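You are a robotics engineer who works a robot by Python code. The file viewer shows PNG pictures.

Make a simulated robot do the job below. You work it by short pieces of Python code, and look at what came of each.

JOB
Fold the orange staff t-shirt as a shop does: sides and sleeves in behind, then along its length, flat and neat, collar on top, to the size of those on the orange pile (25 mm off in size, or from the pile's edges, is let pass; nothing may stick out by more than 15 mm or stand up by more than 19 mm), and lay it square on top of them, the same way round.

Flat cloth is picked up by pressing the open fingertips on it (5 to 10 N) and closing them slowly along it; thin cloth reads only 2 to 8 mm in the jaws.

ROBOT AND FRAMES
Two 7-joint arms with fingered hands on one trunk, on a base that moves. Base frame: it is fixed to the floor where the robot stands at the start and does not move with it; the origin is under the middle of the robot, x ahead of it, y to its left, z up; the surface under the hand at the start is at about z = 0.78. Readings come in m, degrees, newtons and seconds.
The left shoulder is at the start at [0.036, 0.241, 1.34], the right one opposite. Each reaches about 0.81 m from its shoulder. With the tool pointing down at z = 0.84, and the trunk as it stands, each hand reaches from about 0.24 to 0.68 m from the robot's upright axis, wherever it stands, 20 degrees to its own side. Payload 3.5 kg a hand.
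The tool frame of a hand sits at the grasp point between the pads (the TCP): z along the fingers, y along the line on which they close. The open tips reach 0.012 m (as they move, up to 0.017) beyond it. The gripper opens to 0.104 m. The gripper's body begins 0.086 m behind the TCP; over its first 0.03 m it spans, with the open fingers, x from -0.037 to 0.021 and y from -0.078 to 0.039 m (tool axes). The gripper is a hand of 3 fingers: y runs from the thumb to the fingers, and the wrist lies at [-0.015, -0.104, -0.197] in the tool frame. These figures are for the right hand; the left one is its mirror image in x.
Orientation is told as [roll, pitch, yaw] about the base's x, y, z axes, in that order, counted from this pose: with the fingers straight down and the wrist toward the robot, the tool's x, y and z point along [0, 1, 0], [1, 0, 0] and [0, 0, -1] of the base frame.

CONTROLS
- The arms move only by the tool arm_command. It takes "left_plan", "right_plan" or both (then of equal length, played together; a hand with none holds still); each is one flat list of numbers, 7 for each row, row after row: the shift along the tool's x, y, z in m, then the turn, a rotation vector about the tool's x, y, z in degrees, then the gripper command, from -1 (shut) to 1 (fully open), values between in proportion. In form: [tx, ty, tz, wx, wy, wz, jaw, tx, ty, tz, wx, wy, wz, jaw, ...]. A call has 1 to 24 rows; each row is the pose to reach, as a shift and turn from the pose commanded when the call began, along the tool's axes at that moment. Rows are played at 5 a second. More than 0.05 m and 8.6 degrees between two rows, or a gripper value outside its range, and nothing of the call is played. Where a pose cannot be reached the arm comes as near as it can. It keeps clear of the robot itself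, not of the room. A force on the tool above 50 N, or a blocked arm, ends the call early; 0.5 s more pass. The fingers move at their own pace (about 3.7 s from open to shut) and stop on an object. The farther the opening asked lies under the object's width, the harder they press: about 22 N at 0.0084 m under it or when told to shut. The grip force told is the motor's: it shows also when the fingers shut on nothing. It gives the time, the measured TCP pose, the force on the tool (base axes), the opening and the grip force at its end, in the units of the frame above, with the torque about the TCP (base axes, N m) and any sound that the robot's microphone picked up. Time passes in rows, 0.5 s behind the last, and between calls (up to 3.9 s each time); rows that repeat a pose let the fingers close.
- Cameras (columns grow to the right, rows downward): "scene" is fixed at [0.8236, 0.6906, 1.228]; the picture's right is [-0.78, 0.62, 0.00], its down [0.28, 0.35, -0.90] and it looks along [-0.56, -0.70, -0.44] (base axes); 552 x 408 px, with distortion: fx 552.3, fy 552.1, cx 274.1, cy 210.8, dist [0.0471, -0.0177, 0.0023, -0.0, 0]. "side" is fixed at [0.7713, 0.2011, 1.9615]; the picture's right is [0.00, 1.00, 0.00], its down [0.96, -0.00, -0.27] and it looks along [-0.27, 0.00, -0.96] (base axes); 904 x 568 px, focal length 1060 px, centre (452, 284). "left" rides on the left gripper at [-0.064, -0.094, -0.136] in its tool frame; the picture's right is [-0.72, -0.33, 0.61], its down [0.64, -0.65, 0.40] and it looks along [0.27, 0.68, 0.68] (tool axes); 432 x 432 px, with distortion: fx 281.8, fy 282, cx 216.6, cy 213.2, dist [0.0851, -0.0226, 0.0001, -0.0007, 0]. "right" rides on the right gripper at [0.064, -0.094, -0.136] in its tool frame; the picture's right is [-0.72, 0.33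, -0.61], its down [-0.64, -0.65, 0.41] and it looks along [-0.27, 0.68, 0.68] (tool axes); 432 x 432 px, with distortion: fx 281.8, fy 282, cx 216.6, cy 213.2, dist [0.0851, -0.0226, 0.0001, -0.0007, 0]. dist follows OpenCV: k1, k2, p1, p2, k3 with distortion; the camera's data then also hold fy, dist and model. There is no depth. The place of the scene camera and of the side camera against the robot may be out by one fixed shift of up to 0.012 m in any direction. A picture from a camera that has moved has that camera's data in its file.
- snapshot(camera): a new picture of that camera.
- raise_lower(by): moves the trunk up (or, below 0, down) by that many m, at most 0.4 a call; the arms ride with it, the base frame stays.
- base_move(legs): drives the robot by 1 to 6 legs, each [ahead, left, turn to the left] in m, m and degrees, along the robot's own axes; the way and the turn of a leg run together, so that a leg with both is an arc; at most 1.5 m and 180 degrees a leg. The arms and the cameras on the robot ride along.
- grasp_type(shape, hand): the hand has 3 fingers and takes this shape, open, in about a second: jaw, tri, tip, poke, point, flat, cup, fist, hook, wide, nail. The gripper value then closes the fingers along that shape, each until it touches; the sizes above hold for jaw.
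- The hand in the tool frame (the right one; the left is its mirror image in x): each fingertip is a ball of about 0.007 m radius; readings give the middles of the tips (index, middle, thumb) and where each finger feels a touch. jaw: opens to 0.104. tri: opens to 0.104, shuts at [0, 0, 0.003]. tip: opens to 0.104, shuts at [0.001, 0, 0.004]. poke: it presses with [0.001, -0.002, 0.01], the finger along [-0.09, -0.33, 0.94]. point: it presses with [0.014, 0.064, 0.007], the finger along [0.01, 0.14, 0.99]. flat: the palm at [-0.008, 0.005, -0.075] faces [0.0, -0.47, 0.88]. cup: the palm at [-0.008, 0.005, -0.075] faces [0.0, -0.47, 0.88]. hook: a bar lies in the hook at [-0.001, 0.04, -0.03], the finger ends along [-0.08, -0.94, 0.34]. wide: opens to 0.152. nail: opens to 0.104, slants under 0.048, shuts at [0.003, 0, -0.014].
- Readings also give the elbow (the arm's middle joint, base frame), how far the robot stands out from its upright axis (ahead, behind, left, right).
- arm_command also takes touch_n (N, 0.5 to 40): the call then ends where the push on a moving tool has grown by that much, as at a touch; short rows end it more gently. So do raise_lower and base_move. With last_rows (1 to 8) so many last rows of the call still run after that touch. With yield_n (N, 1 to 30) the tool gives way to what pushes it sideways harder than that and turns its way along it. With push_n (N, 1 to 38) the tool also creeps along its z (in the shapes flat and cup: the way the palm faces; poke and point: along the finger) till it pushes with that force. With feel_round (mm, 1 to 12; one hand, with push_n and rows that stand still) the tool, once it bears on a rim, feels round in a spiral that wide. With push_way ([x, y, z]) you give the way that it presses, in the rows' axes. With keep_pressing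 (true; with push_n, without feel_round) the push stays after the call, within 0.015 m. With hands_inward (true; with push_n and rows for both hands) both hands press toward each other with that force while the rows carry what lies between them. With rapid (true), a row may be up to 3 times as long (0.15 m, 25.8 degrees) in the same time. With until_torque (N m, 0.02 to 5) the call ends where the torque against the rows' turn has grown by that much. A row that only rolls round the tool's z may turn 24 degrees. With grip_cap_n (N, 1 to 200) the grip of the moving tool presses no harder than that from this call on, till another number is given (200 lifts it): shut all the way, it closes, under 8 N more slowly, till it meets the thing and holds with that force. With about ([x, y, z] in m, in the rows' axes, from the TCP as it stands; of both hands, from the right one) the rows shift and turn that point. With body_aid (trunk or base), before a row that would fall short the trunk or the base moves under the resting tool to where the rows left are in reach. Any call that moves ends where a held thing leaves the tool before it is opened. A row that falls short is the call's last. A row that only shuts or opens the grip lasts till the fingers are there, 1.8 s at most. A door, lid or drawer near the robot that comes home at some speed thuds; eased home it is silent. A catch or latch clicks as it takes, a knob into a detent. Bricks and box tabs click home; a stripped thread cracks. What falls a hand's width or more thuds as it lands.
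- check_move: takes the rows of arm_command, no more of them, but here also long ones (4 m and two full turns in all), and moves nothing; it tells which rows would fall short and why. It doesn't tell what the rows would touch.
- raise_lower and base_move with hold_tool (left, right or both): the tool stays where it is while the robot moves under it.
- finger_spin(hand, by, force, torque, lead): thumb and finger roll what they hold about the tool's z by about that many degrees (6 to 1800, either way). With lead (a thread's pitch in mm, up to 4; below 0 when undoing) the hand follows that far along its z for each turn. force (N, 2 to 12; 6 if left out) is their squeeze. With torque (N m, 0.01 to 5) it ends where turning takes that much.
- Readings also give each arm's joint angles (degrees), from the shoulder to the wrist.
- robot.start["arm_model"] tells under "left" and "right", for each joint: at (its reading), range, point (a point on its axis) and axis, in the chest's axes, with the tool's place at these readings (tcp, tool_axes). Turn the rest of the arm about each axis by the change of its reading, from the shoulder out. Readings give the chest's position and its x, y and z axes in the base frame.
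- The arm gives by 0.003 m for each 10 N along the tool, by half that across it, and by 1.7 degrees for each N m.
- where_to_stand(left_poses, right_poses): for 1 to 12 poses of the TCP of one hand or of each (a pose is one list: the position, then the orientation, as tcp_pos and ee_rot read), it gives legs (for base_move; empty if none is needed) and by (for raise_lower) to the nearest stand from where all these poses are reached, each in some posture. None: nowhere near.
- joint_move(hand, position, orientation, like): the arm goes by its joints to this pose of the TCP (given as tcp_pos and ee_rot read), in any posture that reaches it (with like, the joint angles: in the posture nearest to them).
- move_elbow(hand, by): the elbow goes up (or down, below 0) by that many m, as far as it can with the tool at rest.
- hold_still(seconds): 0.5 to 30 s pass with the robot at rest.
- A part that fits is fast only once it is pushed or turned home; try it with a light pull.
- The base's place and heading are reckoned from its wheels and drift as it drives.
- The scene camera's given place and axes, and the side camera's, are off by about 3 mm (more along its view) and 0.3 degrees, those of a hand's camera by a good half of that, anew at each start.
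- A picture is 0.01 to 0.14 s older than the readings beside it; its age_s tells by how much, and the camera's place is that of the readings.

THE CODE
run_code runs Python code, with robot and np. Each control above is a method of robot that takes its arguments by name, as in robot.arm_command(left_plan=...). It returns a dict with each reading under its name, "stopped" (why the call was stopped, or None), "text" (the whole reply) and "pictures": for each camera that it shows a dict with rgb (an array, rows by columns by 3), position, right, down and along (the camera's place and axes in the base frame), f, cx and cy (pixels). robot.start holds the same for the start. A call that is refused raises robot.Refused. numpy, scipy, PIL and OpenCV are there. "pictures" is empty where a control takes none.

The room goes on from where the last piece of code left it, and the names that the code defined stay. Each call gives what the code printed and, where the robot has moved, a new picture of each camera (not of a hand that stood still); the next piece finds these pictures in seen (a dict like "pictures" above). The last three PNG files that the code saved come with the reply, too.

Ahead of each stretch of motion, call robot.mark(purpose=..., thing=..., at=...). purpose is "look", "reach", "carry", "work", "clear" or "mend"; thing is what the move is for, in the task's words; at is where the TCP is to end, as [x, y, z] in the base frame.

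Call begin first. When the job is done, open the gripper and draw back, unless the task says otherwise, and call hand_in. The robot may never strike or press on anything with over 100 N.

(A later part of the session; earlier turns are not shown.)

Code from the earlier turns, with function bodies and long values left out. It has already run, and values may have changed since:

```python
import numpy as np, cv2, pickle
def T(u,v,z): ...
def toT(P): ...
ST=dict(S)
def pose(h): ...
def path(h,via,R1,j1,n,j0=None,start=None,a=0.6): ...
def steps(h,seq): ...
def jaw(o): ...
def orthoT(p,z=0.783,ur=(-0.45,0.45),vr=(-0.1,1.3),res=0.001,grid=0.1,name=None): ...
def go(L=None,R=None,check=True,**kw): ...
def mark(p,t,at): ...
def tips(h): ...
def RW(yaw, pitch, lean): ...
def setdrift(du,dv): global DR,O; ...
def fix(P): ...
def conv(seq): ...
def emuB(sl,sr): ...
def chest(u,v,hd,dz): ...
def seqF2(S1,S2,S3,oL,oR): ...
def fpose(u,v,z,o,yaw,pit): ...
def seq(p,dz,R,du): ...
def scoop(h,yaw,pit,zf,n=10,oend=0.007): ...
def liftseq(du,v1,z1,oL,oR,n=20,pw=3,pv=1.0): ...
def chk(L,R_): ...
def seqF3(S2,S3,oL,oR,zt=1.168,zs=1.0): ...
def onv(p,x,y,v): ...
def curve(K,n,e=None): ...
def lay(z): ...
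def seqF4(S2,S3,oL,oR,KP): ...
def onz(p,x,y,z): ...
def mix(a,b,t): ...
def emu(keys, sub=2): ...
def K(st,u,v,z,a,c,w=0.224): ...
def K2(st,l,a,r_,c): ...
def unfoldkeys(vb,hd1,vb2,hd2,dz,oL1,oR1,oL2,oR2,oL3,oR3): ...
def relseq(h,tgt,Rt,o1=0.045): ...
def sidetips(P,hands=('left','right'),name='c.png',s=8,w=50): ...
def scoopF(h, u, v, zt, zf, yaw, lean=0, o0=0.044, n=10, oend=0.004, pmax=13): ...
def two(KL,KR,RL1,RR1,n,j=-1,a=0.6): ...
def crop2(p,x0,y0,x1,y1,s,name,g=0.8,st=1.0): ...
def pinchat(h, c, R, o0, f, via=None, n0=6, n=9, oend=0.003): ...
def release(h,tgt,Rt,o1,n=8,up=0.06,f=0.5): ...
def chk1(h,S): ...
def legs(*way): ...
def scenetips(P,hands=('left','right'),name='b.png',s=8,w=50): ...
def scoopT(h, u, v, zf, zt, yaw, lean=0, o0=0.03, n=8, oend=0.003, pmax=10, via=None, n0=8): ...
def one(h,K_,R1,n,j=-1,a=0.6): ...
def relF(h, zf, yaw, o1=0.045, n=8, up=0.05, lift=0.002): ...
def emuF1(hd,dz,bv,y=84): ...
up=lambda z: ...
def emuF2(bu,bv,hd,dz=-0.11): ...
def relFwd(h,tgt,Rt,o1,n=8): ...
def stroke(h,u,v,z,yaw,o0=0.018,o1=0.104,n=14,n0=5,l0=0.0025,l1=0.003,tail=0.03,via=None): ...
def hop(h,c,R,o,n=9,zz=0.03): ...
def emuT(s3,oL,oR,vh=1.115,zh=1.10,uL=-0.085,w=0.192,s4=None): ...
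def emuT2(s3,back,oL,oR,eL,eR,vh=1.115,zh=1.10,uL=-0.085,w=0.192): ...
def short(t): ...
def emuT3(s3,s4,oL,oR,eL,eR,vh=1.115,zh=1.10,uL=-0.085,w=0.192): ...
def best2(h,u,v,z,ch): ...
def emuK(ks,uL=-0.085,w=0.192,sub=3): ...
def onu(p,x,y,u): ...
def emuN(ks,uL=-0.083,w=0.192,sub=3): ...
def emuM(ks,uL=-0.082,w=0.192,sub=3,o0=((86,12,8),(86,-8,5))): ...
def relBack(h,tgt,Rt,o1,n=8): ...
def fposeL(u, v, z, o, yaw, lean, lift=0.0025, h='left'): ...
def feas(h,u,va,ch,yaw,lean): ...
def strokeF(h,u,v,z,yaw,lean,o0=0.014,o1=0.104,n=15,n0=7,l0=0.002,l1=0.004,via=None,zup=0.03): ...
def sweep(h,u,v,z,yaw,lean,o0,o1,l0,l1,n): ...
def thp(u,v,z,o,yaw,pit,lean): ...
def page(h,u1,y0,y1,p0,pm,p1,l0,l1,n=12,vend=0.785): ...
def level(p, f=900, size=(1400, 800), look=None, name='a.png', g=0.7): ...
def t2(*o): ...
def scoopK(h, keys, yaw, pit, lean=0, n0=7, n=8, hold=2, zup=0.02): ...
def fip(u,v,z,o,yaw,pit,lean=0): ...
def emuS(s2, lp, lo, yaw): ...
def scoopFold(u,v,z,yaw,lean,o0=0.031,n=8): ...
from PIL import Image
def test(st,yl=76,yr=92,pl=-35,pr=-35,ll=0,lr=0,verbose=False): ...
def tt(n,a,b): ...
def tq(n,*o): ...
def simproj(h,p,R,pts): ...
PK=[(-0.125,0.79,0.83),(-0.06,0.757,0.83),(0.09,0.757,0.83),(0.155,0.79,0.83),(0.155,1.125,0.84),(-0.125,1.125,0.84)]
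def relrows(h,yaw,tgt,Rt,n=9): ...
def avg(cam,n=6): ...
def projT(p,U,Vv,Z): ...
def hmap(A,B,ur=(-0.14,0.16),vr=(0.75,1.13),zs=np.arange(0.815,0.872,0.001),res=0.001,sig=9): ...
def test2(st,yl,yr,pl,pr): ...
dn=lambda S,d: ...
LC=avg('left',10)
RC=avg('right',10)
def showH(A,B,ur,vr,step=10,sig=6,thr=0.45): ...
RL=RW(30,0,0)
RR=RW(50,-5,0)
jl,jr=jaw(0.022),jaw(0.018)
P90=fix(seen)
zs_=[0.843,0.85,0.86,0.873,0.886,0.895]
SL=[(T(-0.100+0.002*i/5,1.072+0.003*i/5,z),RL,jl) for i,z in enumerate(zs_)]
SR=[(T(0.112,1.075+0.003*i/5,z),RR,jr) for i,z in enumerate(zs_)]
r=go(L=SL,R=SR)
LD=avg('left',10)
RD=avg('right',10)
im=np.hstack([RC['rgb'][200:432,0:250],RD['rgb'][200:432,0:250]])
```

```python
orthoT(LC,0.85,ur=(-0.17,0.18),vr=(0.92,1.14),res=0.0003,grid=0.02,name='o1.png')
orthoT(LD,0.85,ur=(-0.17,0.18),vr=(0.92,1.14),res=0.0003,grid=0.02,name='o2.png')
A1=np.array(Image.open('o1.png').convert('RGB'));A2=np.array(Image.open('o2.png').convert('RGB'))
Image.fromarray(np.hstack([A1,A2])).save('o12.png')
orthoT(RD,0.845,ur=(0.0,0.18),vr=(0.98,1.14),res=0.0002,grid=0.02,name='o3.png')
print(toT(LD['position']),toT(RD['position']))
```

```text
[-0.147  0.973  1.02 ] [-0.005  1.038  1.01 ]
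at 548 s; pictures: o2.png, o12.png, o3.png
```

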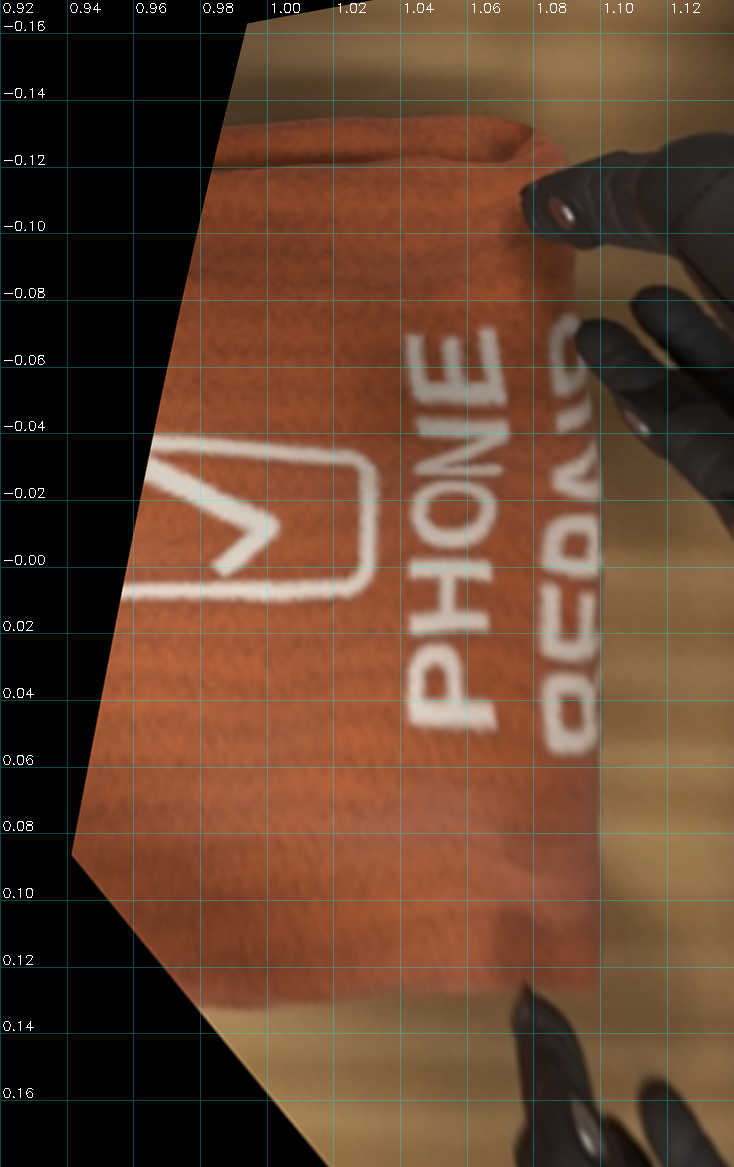

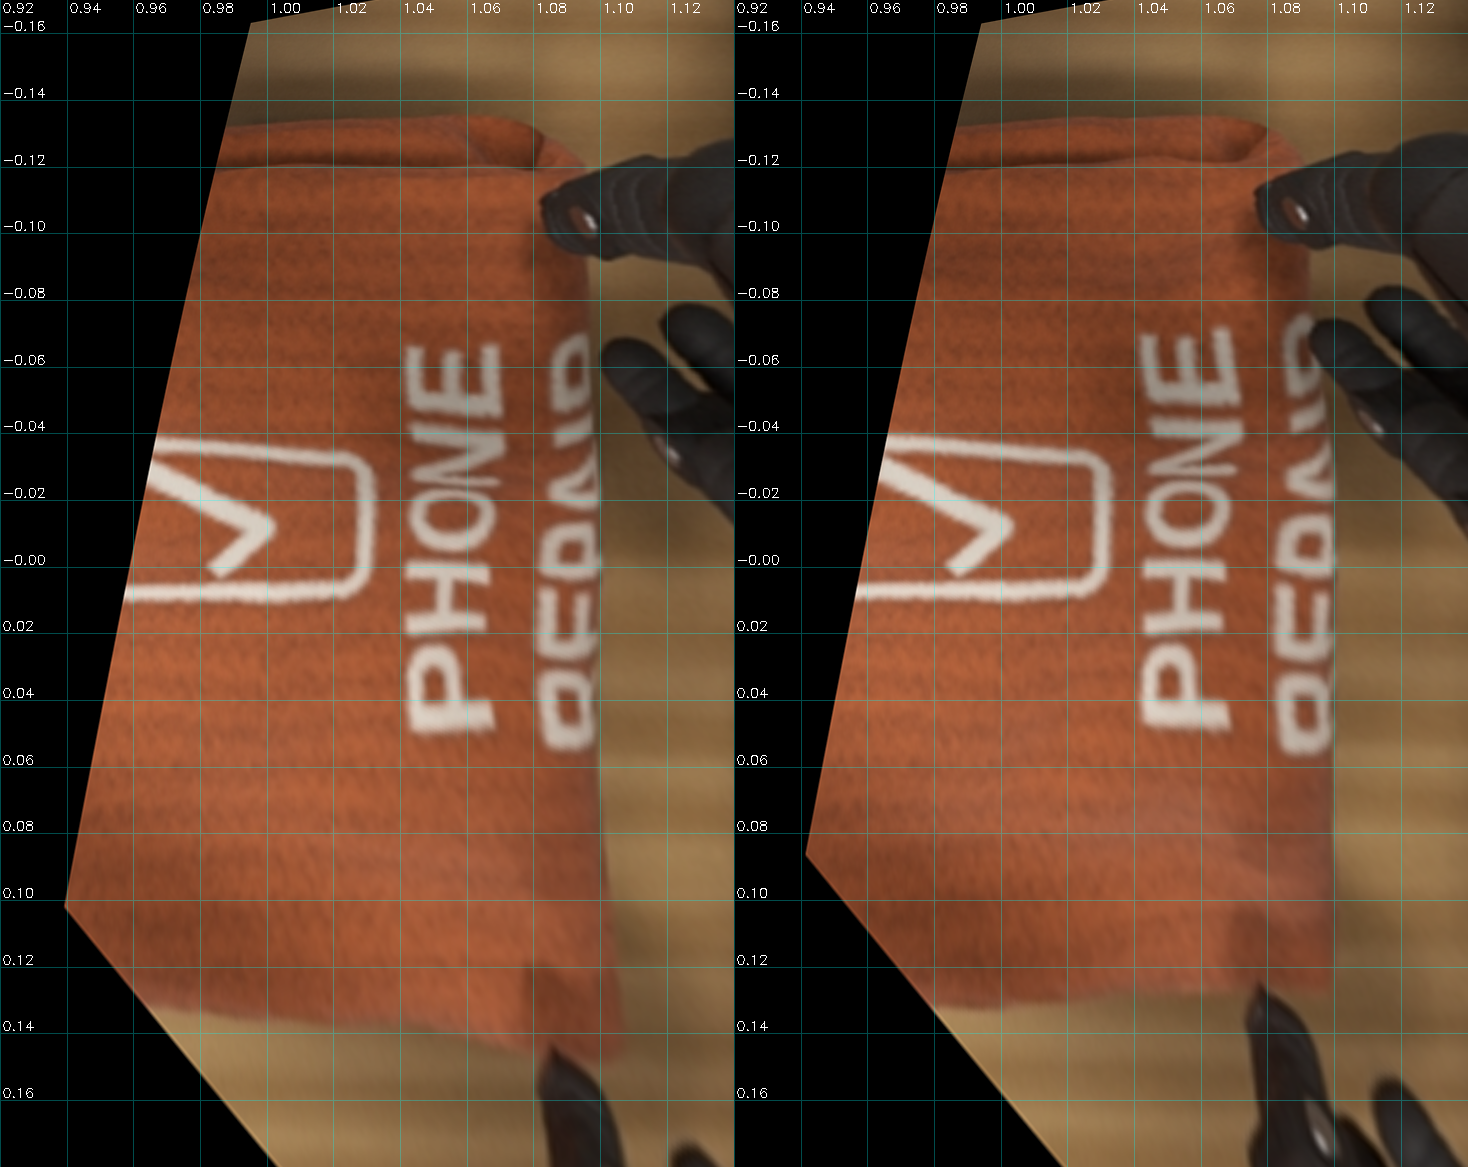

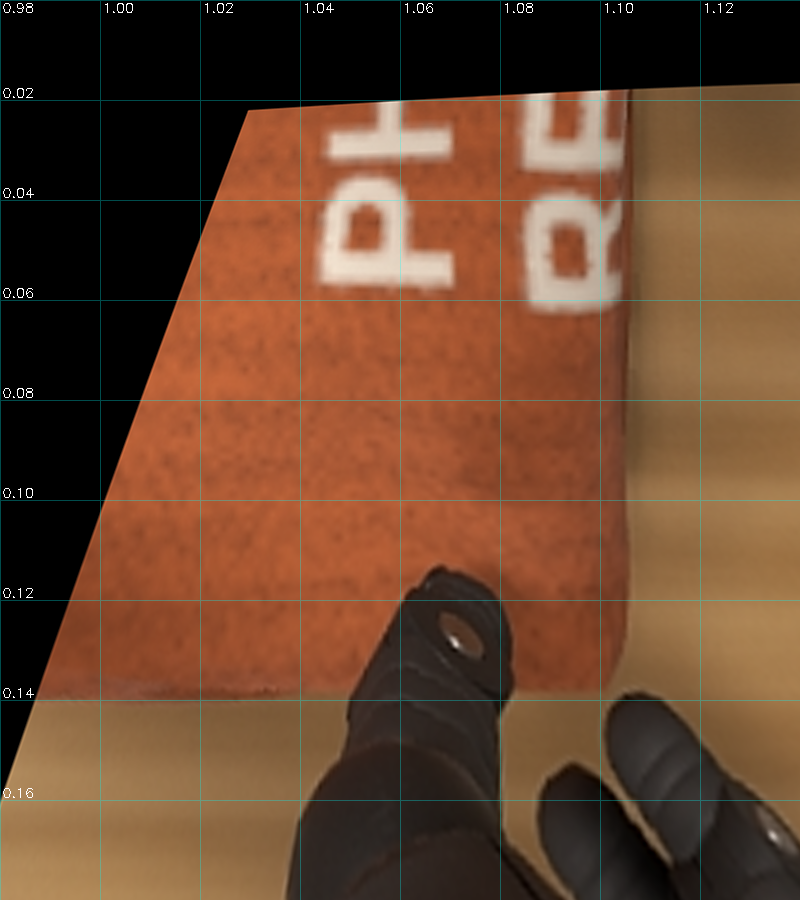

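```python
def pat(h,c,R,o,start=None,j0=None,n=7,zb=0.840,hold=2):
    # arc over to c, come down on it, dwell
    p0=start[0] if start else pose(h)[0]
    q0=toT(p0); j=jaw(o)
    via=[T(q0[0]+0.15*(c[0]-q0[0]),q0[1]+0.15*(c[1]-q0[1]),max(q0[2],0.868)),T(c[0]+0.1*(q0[0]-c[0]),c[1]+0.1*(q0[1]-c[1]),0.872),T(c[0],c[1],0.853)]
    S=path(h,via,R,j,n,j0=j0 if j0 is not None else jaw(ST[h+'_opening']),start=start)
    S+=[(T(c[0],c[1],0.845),R,j),(T(c[0],c[1],zb),R,j)]+[(T(c[0],c[1],zb-0.002),R,j)]*hold
    return S
for yl in (60,50,40):
    S1=pat('left',(-0.101,1.005),RW(yl,0,0),0.022)
    S2=pat('left',(-0.099,0.935),RW(yl,0,0),0.022,start=S1[-1][:2],j0=S1[-1][2])
    print(yl,steps('left',S1+S2),chk1('left',S1+S2)[:200])
for yr in (84,76):
    S1=pat('right',(0.117,0.995),RW(yr,0,0),0.04,n=8)
    S2=pat('right',(0.112,0.90),RW(yr,0,0),0.04,start=S1[-1][:2],j0=S1[-1][2])
    print(yr,steps('right',S1+S2),chk1('right',S1+S2)[:200])
print([np.round(toT(s[0]),3).tolist() for s in S1+S2])
```

```text
60 (np.float64(0.018), np.float64(5.7)) left hand would fall short: row 8, 9, 10, 11, 12, 13, 14, 15, 16, 17, 18, 19, 20, 21, 22 (row 8: joint 2 at its end (1 is at the shoulder); short by 0.005 m and 0.0 degrees; no clear posture reaches t
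50 (np.float64(0.018), np.float64(3.8)) left hand would fall short: row 16, 17, 18, 19, 20, 21, 22 (row 16: joint 2 at its end (1 is at the shoulder); short by 0.013 m and 0.0 degrees; no clear posture reaches the last pose from here; it do
40 (np.float64(0.018), np.float64(1.9)) every row is in reach
84 (np.float64(0.024), np.float64(5.6)) every row is in reach
76 (np.float64(0.024), np.float64(4.3)) every row is in reach
[[0.113, 1.074, 0.883], [0.113, 1.066, 0.882], [0.114, 1.052, 0.879], [0.115, 1.035, 0.875], [0.116, 1.018, 0.869], [0.116, 1.005, 0.863], [0.117, 0.998, 0.857], [0.117, 0.995, 0.853], [0.117, 0.995, 0.845], [0.117, 0.995, 0.84], [0.117, 0.995, 0.838], [0.117, 0.995, 0.838], [0.117, 0.99, 0.845], [0.116, 0.978, 0.854], [0.115, 0.958, 0.862], [0.114, 0.934, 0.865], [0.113, 0.915, 0.862], [0.112, 0.904, 0.857], [0.112, 0.9, 0.853], [0.112, 0.9, 0.845], [0.112, 0.9, 0.84], [0.112, 0.9, 0.838], [0.112, 0.9, 0.838]]
at 548 s; pictures: scene, side
```

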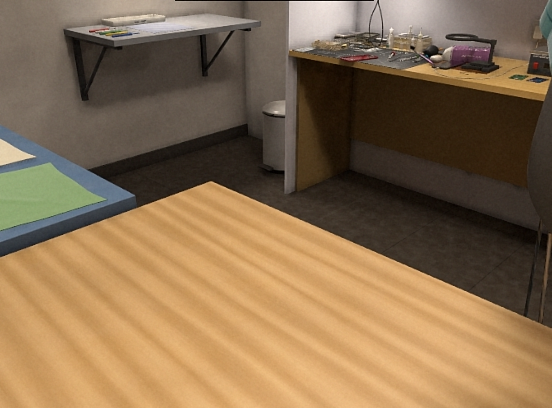

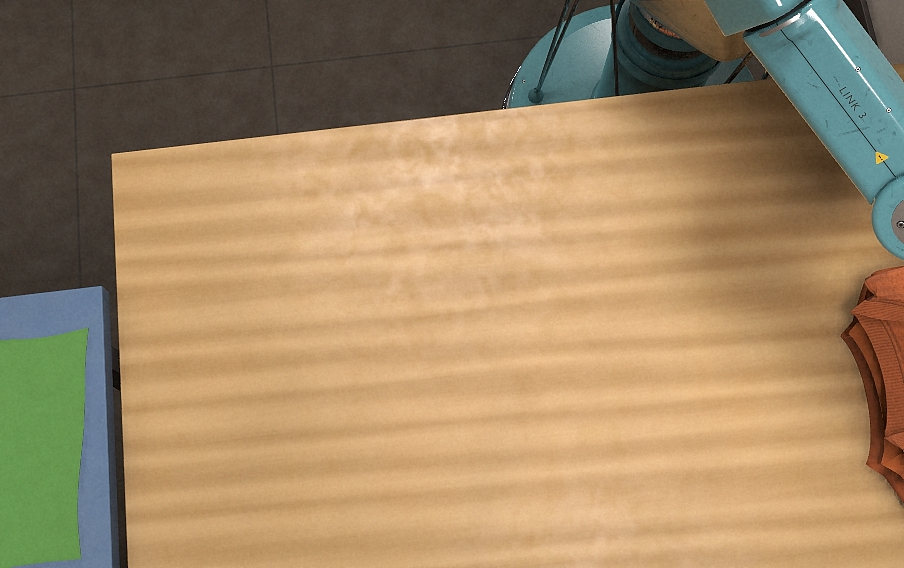

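```python
def pat(h,c,R,o,n=6,lift=False):
    p0,R0=pose(h); q0=toT(p0); j=jaw(o); j0=jaw(ST[h+'_opening']) if not lift else j
    S=[]; st=None
    if lift:
        S=[(T(q0[0],q0[1],0.848),R0,j),(T(q0[0],q0[1],0.861),R0,j)]; st=(S[-1][0],R0)
    mid=(np.array(c)+q0[:2])/2
    via=[T(*(q0[:2]*0.85+0.15*np.array(c)),max(q0[2],0.873)),T(mid[0],mid[1],0.88),T(*(q0[:2]*0.1+0.9*np.array(c)),0.874),T(c[0],c[1],0.862)]
    S+=path(h,via,R,j,n,j0=j0,start=st)
    S+=[(T(c[0],c[1],z),R,j) for z in (0.853,0.846,0.842)]
    return S
SL=pat('left',(-0.100,1.005),RW(40,0,0),0.022); SR=pat('right',(0.116,0.995),RW(80,0,0),0.04)
print(steps('left',SL),steps('right',SR),[np.round(toT(s[0]),3).tolist() for s in SR])
mark('work','side folds of the orange t-shirt, pressed flat',SR[-1][0])
r=go(L=SL,R=SR)
if not r['stopped']:
    r=go(L=[SL[-1]]*5,R=[SR[-1]]*5,push_n=7)
print([toT(t) for t in tips('left')],[toT(t) for t in tips('right')],toT(ST['left_elbow']))
```

```text
(np.float64(0.019), np.float64(2.2)) (np.float64(0.022), np.float64(6.5)) [[0.113, 1.071, 0.883], [0.113, 1.057, 0.882], [0.114, 1.035, 0.878], [0.115, 1.014, 0.873], [0.116, 1.0, 0.867], [0.116, 0.995, 0.862], [0.116, 0.995, 0.853], [0.116, 0.995, 0.846], [0.116, 0.995, 0.842]]
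t 551.2 stopped None
  left T [-0.1    1.005  0.843] rot [-0.2, 0.0, 47.0] F [0.2, 0.0, 1.0] open 0.0211 gf 0.0
  right T [0.116 0.995 0.843] rot [0.0, -0.3, 86.6] F [-0.1, -0.8, 2.7] open 0.0381 gf 0.0
t 553.2 stopped None
  left T [-0.1    1.006  0.838] rot [0.4, -0.2, 47.0] F [-0.8, -0.3, 5.9] open 0.0236 gf 0.0
  right T [0.116 0.995 0.839] rot [-0.2, 0.2, 87.4] F [0.2, 0.6, 4.6] open 0.0397 gf 0.0
[array([-0.083,  1.012,  0.834]), array([-0.093,  1.024,  0.835]), array([-0.115,  0.993,  0.836])] [array([0.114, 1.023, 0.835]), array([0.131, 1.019, 0.836]), array([0.11 , 0.968, 0.836])] [-0.448  1.043  1.082]
at 553 s; pictures: scene, right, left, side
```

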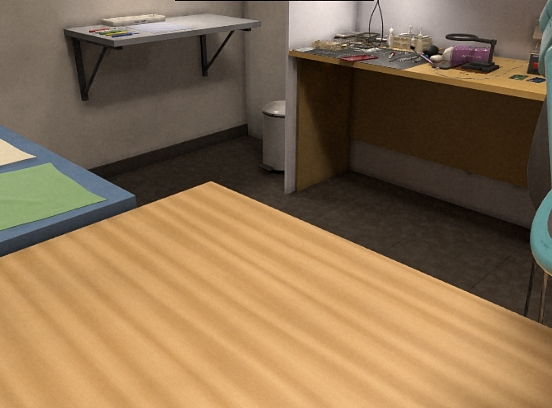

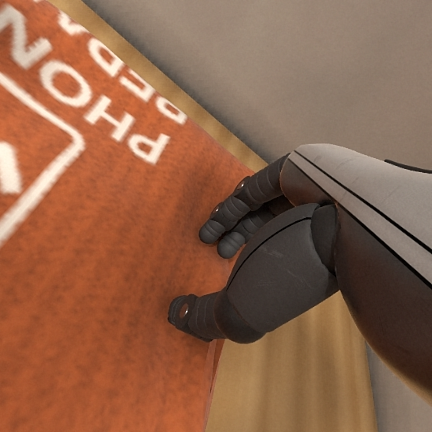

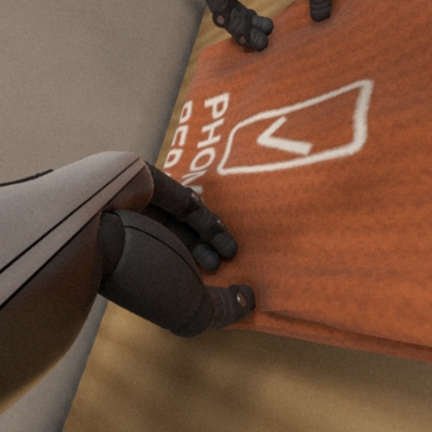

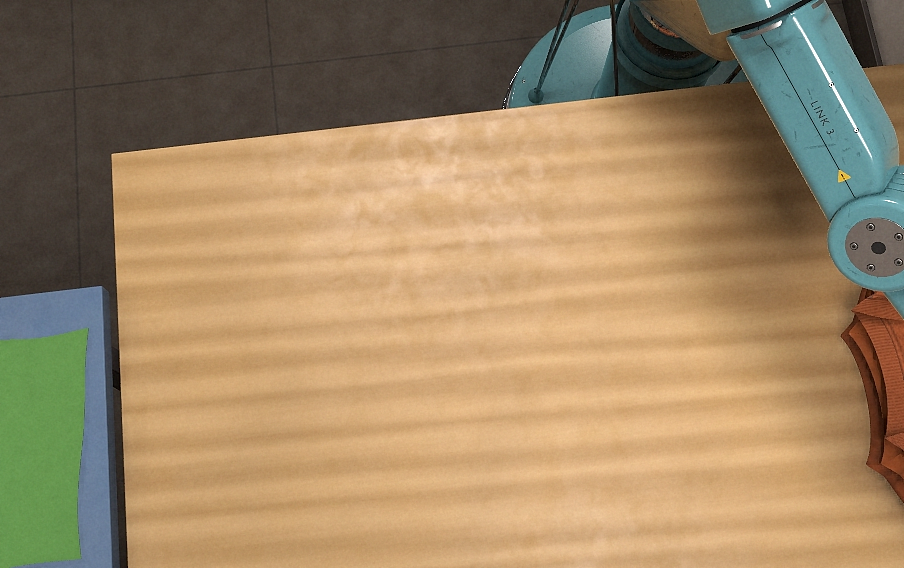

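```python
P91=fix(seen)
done=False
for vl,yl in [(0.915,33),(0.925,36),(0.935,40)]:
    SL=pat('left',(-0.099,vl),RW(yl,0,0),0.022,lift=True); SR=pat('right',(0.111,0.89),RW(80,0,0),0.04,lift=True)
    t=chk(SL,SR); print(vl,yl,steps('left',SL),steps('right',SR),t[:120])
    if t.startswith('every row'): done=True; break
if done:
    mark('work','side folds of the orange t-shirt, pressed flat',SR[-1][0])
    r=go(L=SL,R=SR)
    if not r['stopped']:
        r=go(L=[SL[-1]]*5,R=[SR[-1]]*5,push_n=7)
    print([toT(t) for t in tips('left')],[toT(t) for t in tips('right')],toT(ST['left_elbow']))
```

```text
0.915 33 (np.float64(0.024), np.float64(1.5)) (np.float64(0.028), np.float64(0.1)) every row is in reach
t 556.0 stopped None
  left T [-0.099  0.915  0.841] rot [-0.1, 0.1, 40.0] F [0.4, 1.0, 1.5] open 0.0229 gf 0.0
  right T [0.111 0.889 0.841] rot [0.2, 0.1, 86.8] F [-1.0, 0.2, 4.9] open 0.0397 gf 0.1
t 557.7 stopped None
  left T [-0.1    0.915  0.838] rot [-0.2, -0.1, 40.0] F [-0.1, 0.2, 5.9] open 0.0208 gf 0.0
  right T [0.111 0.89  0.84 ] rot [0.1, 0.1, 86.8] F [-1.1, -1.4, 7.5] open 0.0397 gf 0.0
[array([-0.082,  0.919,  0.834]), array([-0.09 ,  0.933,  0.834]), array([-0.115,  0.905,  0.835])] [array([0.109, 0.918, 0.835]), array([0.126, 0.914, 0.836]), array([0.106, 0.863, 0.837])] [-0.438  1.006  1.071]
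at 558 s; pictures: scene, right, left, side
```

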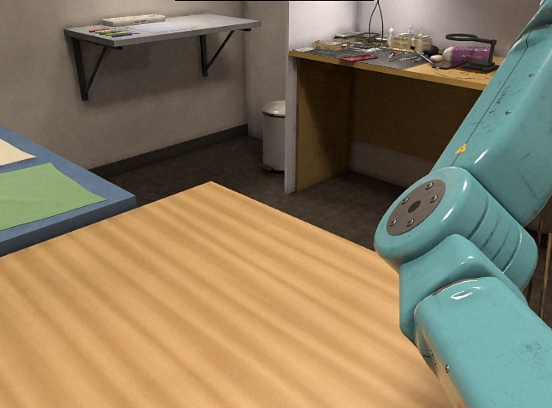

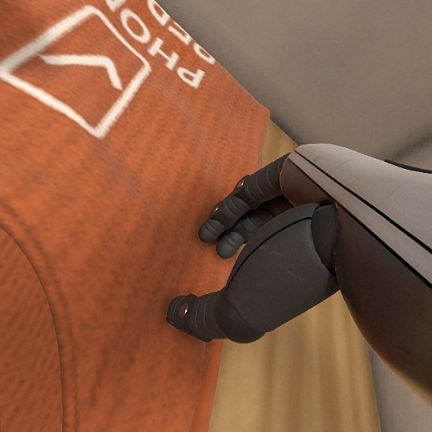

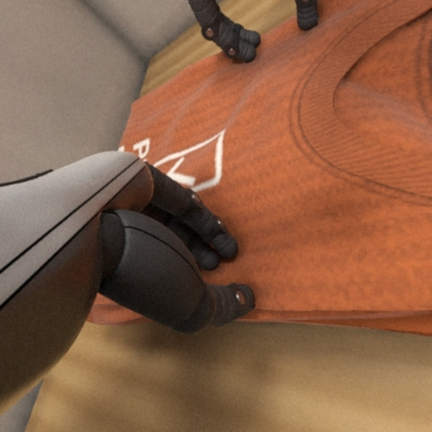

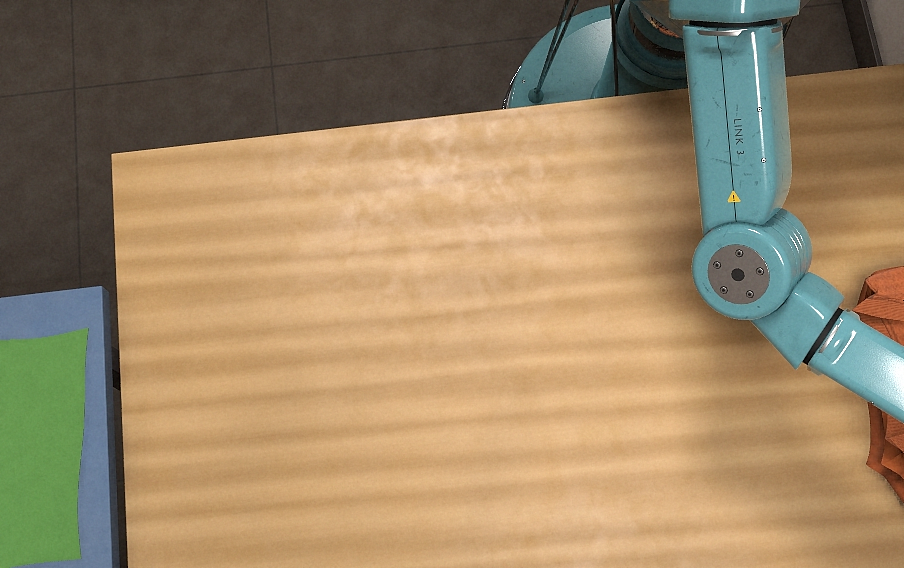

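```python
P92=fix(seen)
def away(h,tgt,Rt,n=11,o=0.07):
    p0,R0=pose(h); q0=toT(p0); j0=jaw(ST[h+'_opening'])
    S=[(T(q0[0],q0[1],0.848),R0,j0),(T(q0[0],q0[1],0.862),R0,j0)]
    S+=path(h,[T(q0[0],q0[1],0.895),T(*tgt)],Rt,jaw(o),n,j0=j0,start=(S[-1][0],R0))
    return S
for pos,rot in [((0.01,0.68,1.02),(76,-3,0)),((0.0,0.66,1.0),(80,-8,0)),((0.02,0.70,1.04),(84,0,0))]:
    print('R',pos,rot,simproj('right',T(*pos),RW(*rot),PK),chk1('right',away('right',pos,RW(*rot)))[:100])
for pos,rot in [((-0.26,0.82,1.05),(42,0,0)),((-0.26,0.80,1.04),(50,0,0)),((-0.24,0.84,1.04),(35,-3,0)),((-0.27,0.86,1.04),(38,-5,0))]:
    print('L',pos,rot,simproj('left',T(*pos),RW(*rot),PK),chk1('left',away('left',pos,RW(*rot)))[:160])
```

```text
R (0.01, 0.68, 1.02) (76, -3, 0) [(8, 186), (59, 239), (175, 286), (215, 281), (235, 142), (117, 48)] every row is in reach
R (0.0, 0.66, 1.0) (80, -8, 0) [(34, 180), (79, 232), (187, 288), (225, 287), (241, 159), (135, 69)] every row is in reach
R (0.02, 0.7, 1.04) (84, 0, 0) [(17, 190), (56, 244), (165, 304), (209, 303), (252, 164), (146, 68)] every row is in reach
L (-0.26, 0.82, 1.05) (42, 0, 0) [(378, 211), (414, 160), (420, 62), (393, 37), (216, 104), (183, 216)] every row is in reach
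L (-0.26, 0.8, 1.04) (50, 0, 0) [(374, 210), (421, 160), (450, 51), (427, 20), (232, 80), (186, 194)] left hand would fall short: row 12, 13 (row 12: joint 2 at its end (1 is at the shoulder); short by 0.033 m and 1.0 degrees; the last pose is in reach with the 
L (-0.24, 0.84, 1.04) (35, -3, 0) [(389, 226), (419, 171), (406, 79), (376, 60), (207, 134), (180, 248)] every row is in reach
L (-0.27, 0.86, 1.04) (38, -5, 0) [(423, 207), (460, 150), (450, 56), (415, 38), (230, 119), (200, 229)] every row is in reach
at 558 s; pictures: scene, side
```

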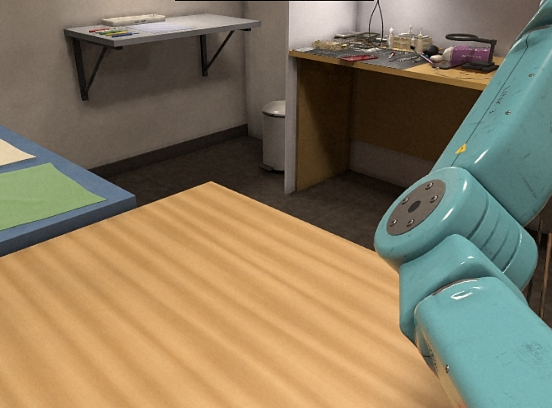

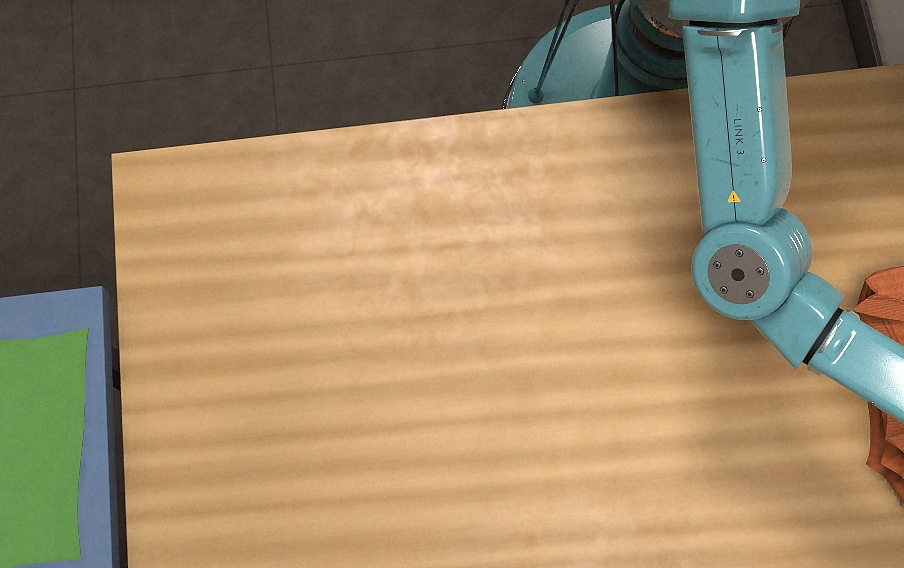

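```python
SL=away('left',(-0.255,0.825,1.05),RW(42,0,0),o=0.08); SR=away('right',(0.02,0.675,1.02),RW(76,-3,0),o=0.08)
print(steps('left',SL),steps('right',SR))
mark('clear','orange t-shirt on the pile',SR[-1][0])
r=go(L=SL,R=SR)
print(r['stopped'],toT(ST['left_elbow']))
LE=avg('left',16); RE=avg('right',16)
crop2(LE,160,20,432,245,5,'cL.png')
crop2(RE,0,30,260,330,4,'cR.png')
orthoT(RE,0.838,ur=(-0.2,0.22),vr=(0.70,1.20),res=0.0004,grid=0.05,name='oR.png')
```

```text
(np.float64(0.039), np.float64(1.1)) (np.float64(0.043), np.float64(0.6))
t 560.8 stopped None
  left T [-0.254  0.826  1.047] rot [0.2, 0.0, 48.8] F [0.0, 0.4, -0.1] open 0.0809 gf 0.0
  right T [0.02  0.675 1.016] rot [0.0, -3.3, 83.1] F [-0.3, 0.4, -1.0] open 0.079 gf 0.1
None [-0.443  1.027  1.27 ]
at 561 s; pictures: scene, right, left, side, cL.png, cR.png, oR.png
```

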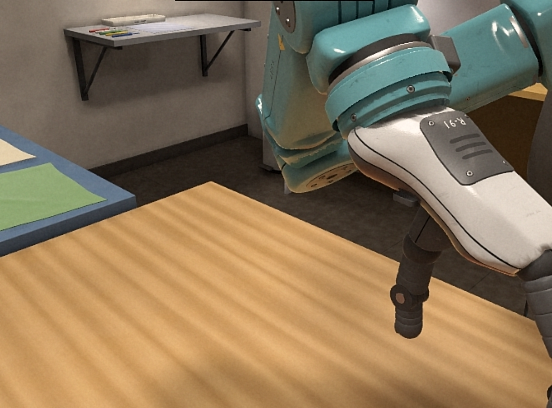

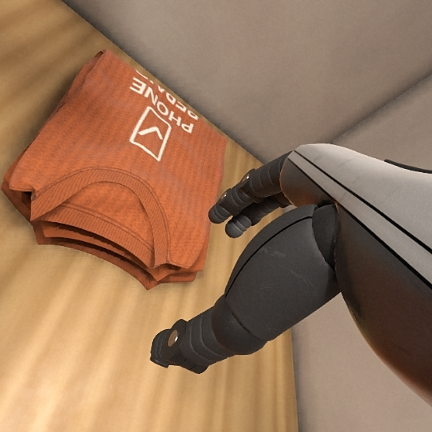

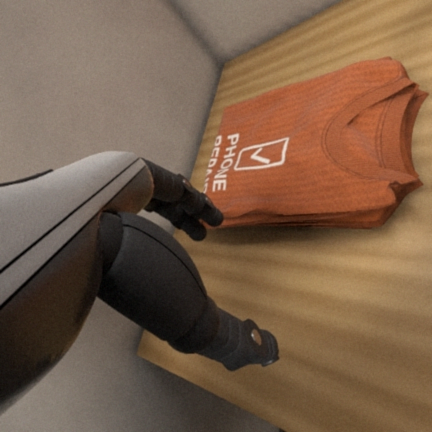

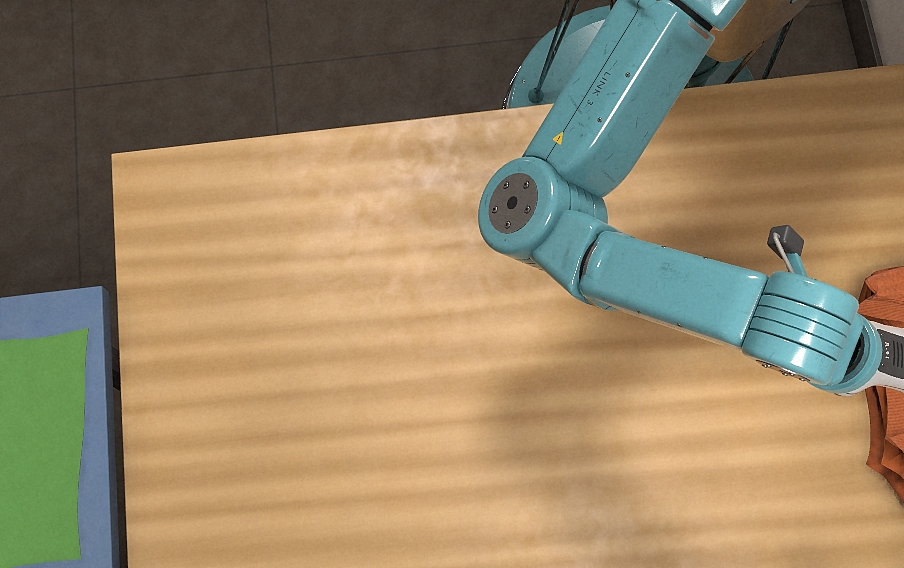

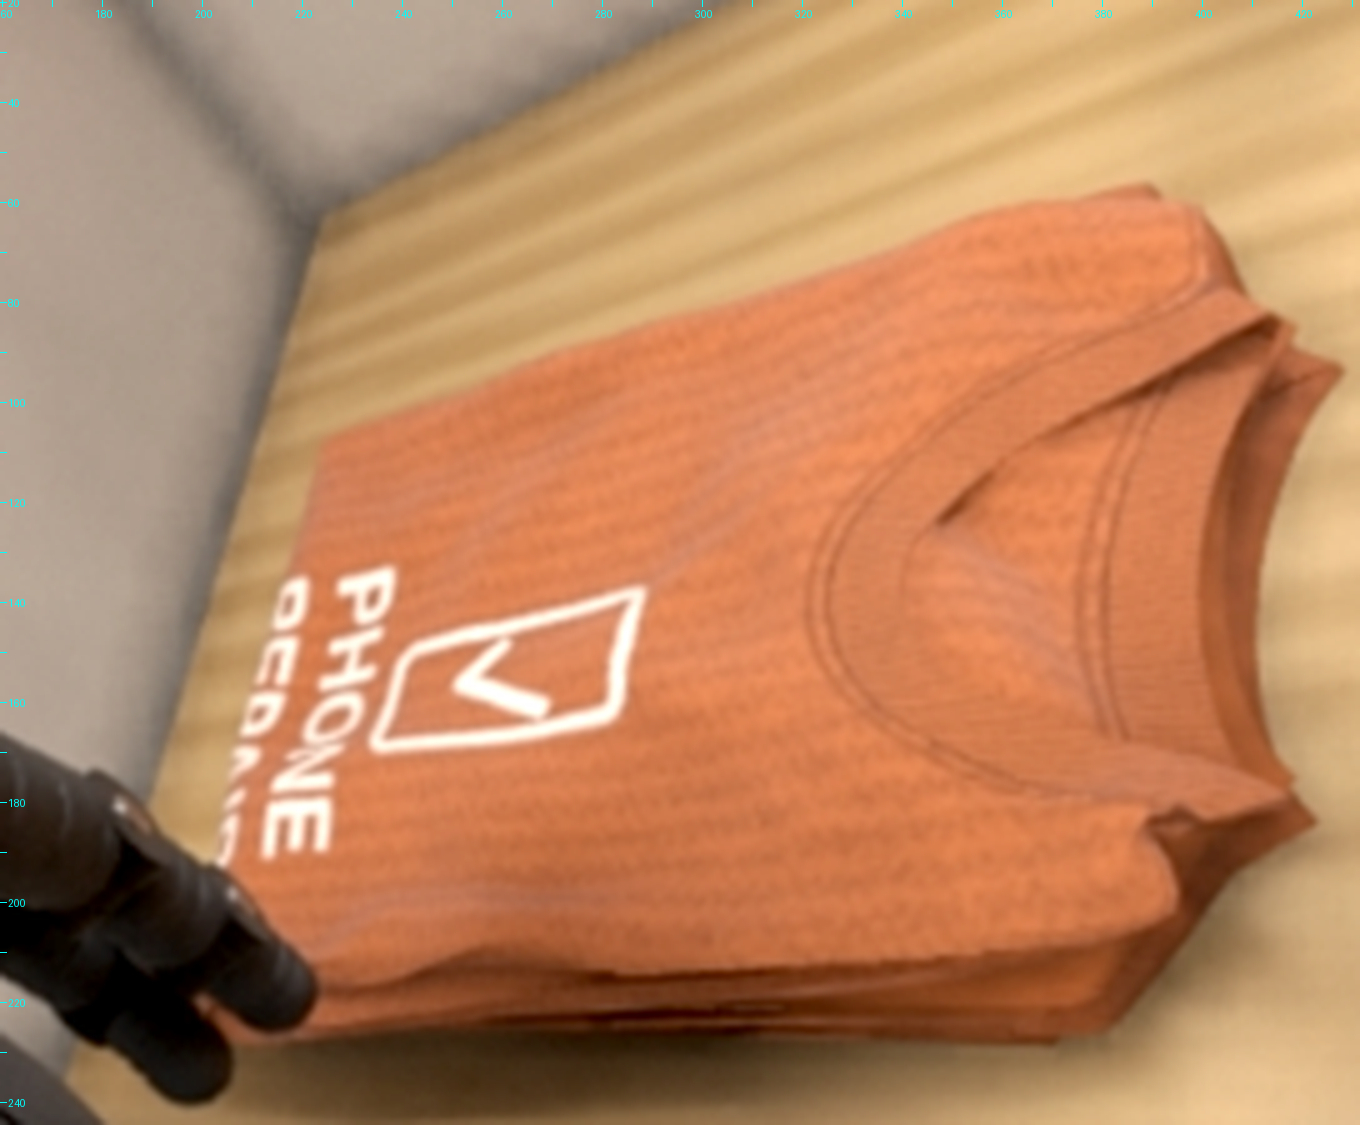

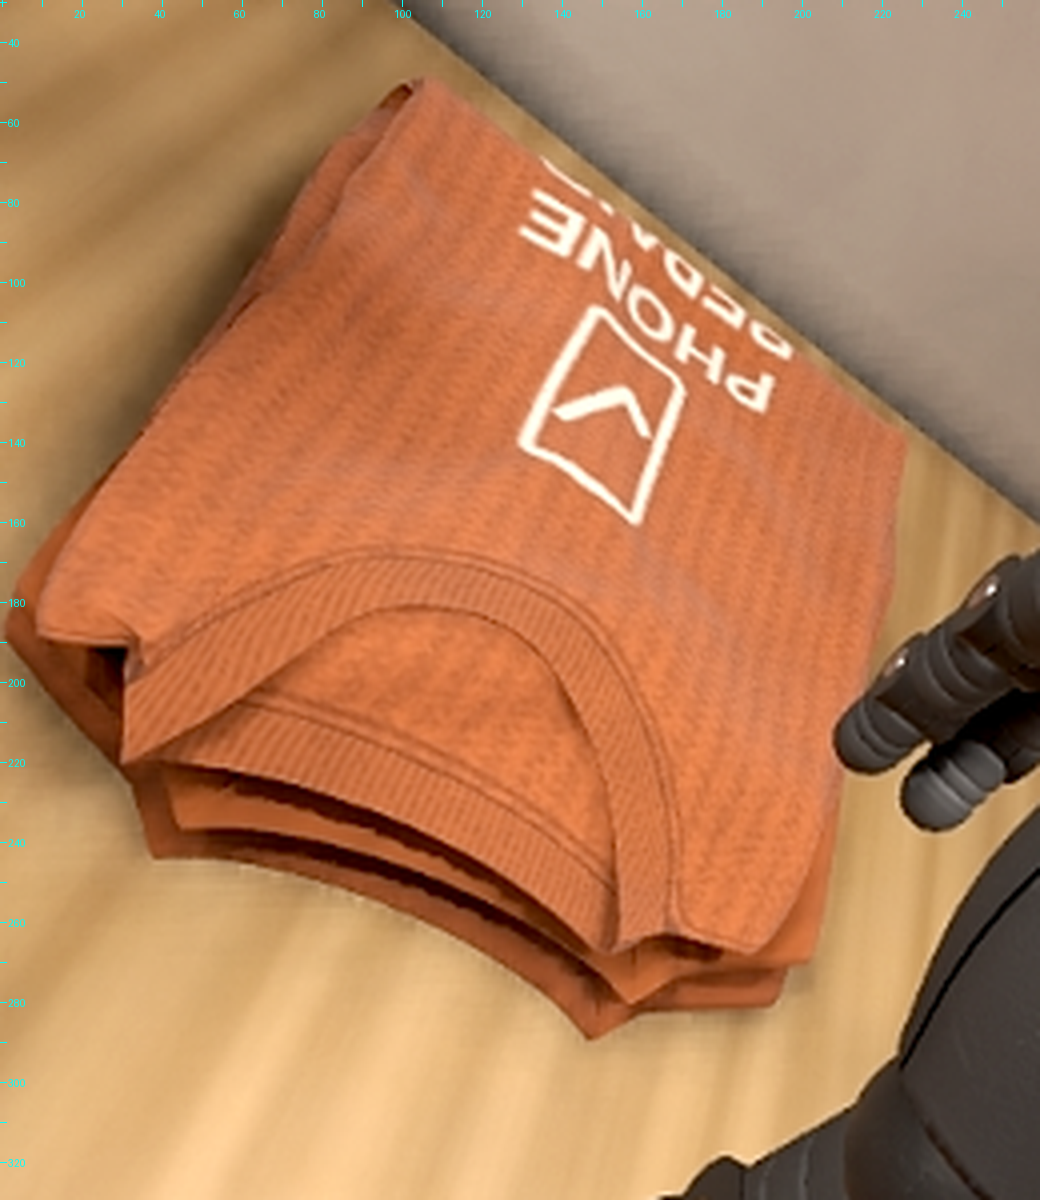

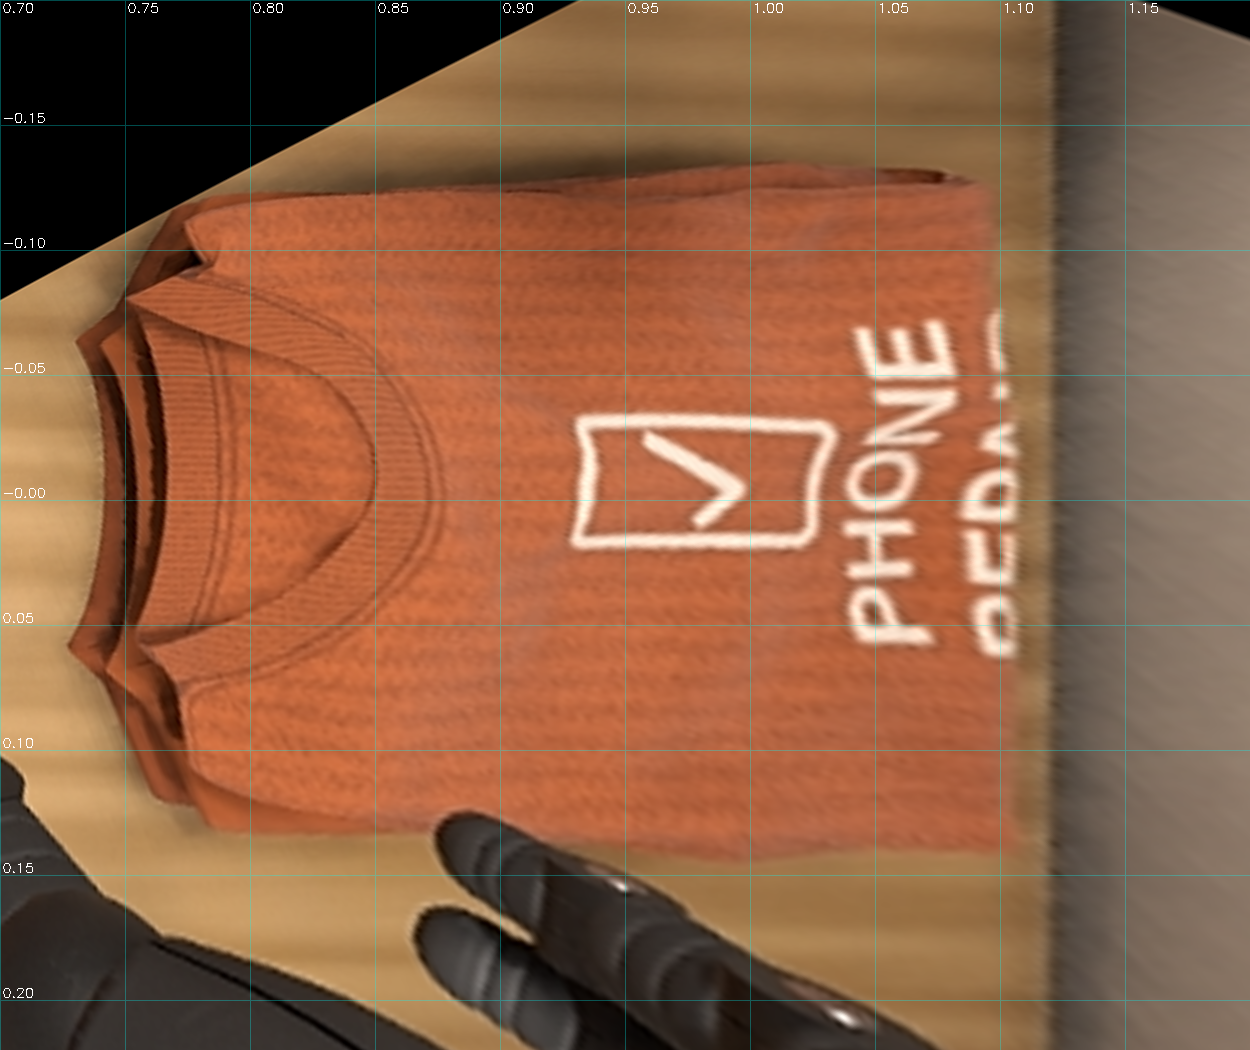

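```python
tq('near tip',(LE,417,179),(RE,31,220))
tq('far tip',(LE,414,82),(RE,152,268))
tq('near shoulder notch',(LE,387,185),(RE,32,188))
tq('near junction',(LE,395,180),(RE,35,197))
tq('near shoulder',(LE,394,201),(RE,9,187))
tq('far shoulder',(LE,399,61),(RE,188,267))
tq('far fold corner',(LE,224,108),(RE,226,138))
tq('near side bump',(LE,258,210),(RE,75,93))
tq('pile near tip',(LE,418.5,175),(RE,45,237))
tq('pile near tip low',(LE,423,184),(RE,38,244))
tq('pile far tip',(LE,419,85),(RE,158,280))
tq('pile far shoulder',(LE,389,56),(RE,202,270))
tq('neck front',(LE,340,137),(RE,109,180.5))
tq('R far',(LE,220.5,135),(RE,196,119))
tq('E',(LE,225,190),(RE,129.5,88))
showH(LE,RE,(-0.14,0.16),(0.75,1.13),step=20,sig=9,thr=0.45)
```

```text
near tip (array([-0.08 ,  0.76 ,  0.825]), array([0.002, 0.002]))
far tip (array([0.065, 0.765, 0.826]), array([0.004, 0.004]))
near shoulder notch (array([-0.094,  0.785,  0.843]), array([0.003, 0.003]))
near junction (array([-0.088,  0.778,  0.841]), array([0.003, 0.003]))
near shoulder (array([-0.111,  0.779,  0.835]), array([0.002, 0.002]))
far shoulder (array([0.115, 0.786, 0.826]), array([0., 0.]))
far fold corner (array([0.136, 1.102, 0.842]), array([0.001, 0.001]))
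near side bump (array([-0.119,  0.953,  0.843]), array([0.005, 0.005]))
pile near tip (array([-0.06 ,  0.761,  0.798]), array([0.003, 0.003]))
pile near tip low (array([-0.062,  0.76 ,  0.778]), array([0.002, 0.002]))
pile far tip (array([0.089, 0.766, 0.795]), array([0.001, 0.001]))
pile far shoulder (array([0.15 , 0.802, 0.809]), array([0.001, 0.001]))
neck front (array([-0.032,  0.832,  0.864]), array([0.008, 0.008]))
R far (array([0.058, 1.085, 0.845]), array([0.002, 0.002]))
E (array([-0.068,  1.043,  0.837]), array([0.001, 0.001]))
        0.77  0.79  0.81  0.83  0.85  0.87  0.89  0.91  0.93  0.95  0.97  0.99  1.01  1.03  1.05  1.07  1.09  1.11
-0.120     .     .   838   839   842   843   844   821   819     .     .     .     .     .     .     .     .     .
-0.100     .     .     .   863   843   872   871   871   871   872     .   872   858     .     .     .     .     .
-0.080     .     .     .   846   847   824   838   838   838   859   859   858   840   839   840     .     .     .
-0.060     .     .     .     .   847     .   841   818   817   841   822   823   841   820   837   841   841     .
-0.040   818     .     .     .   817   866   846   821   840   840   840   841   843   841   847     .   867   867
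-0.020   822     .     .     .     .   843   847   825   838   839   839   839   842     .     .     .   826     .
 0.000     .     .     .     .     .   841   846   825   835   835   838   837   836   828   825   835   830   869
 0.020     .     .     .   867   868   871     .   822   837   839   839   839   841     .   834   835   834   871
 0.040     .     .   839   867   868   850   830   863   862   839   839   841   840   836   834   837   836   856
 0.060     .   833   835   845   850   865   862   861   840   840   841   843   841   839   844   840   839   869
 0.080     .   869   834     .   849   827   863   841   841   842   816   817   841   842   843   846     .   872
 0.100     .     .   872   843   827   868   843   840   841   818   843   841   841   841   842   844     .   869
 0.120   870     .   870     .   825     .   862   855   869   819   819   818   816   816   845   843     .     .
 0.140     .   829     .     .   819     .     .     .     .     .     .   818   817   847   846   846   816     .
 0.160   825   832   833   830   819   854     .     .     .   836   829   815   840   842   846   846   815   816
at 561 s; pictures: none, as the robot has not moved
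```

Request:
hand_in()

```text
Handed in.
```

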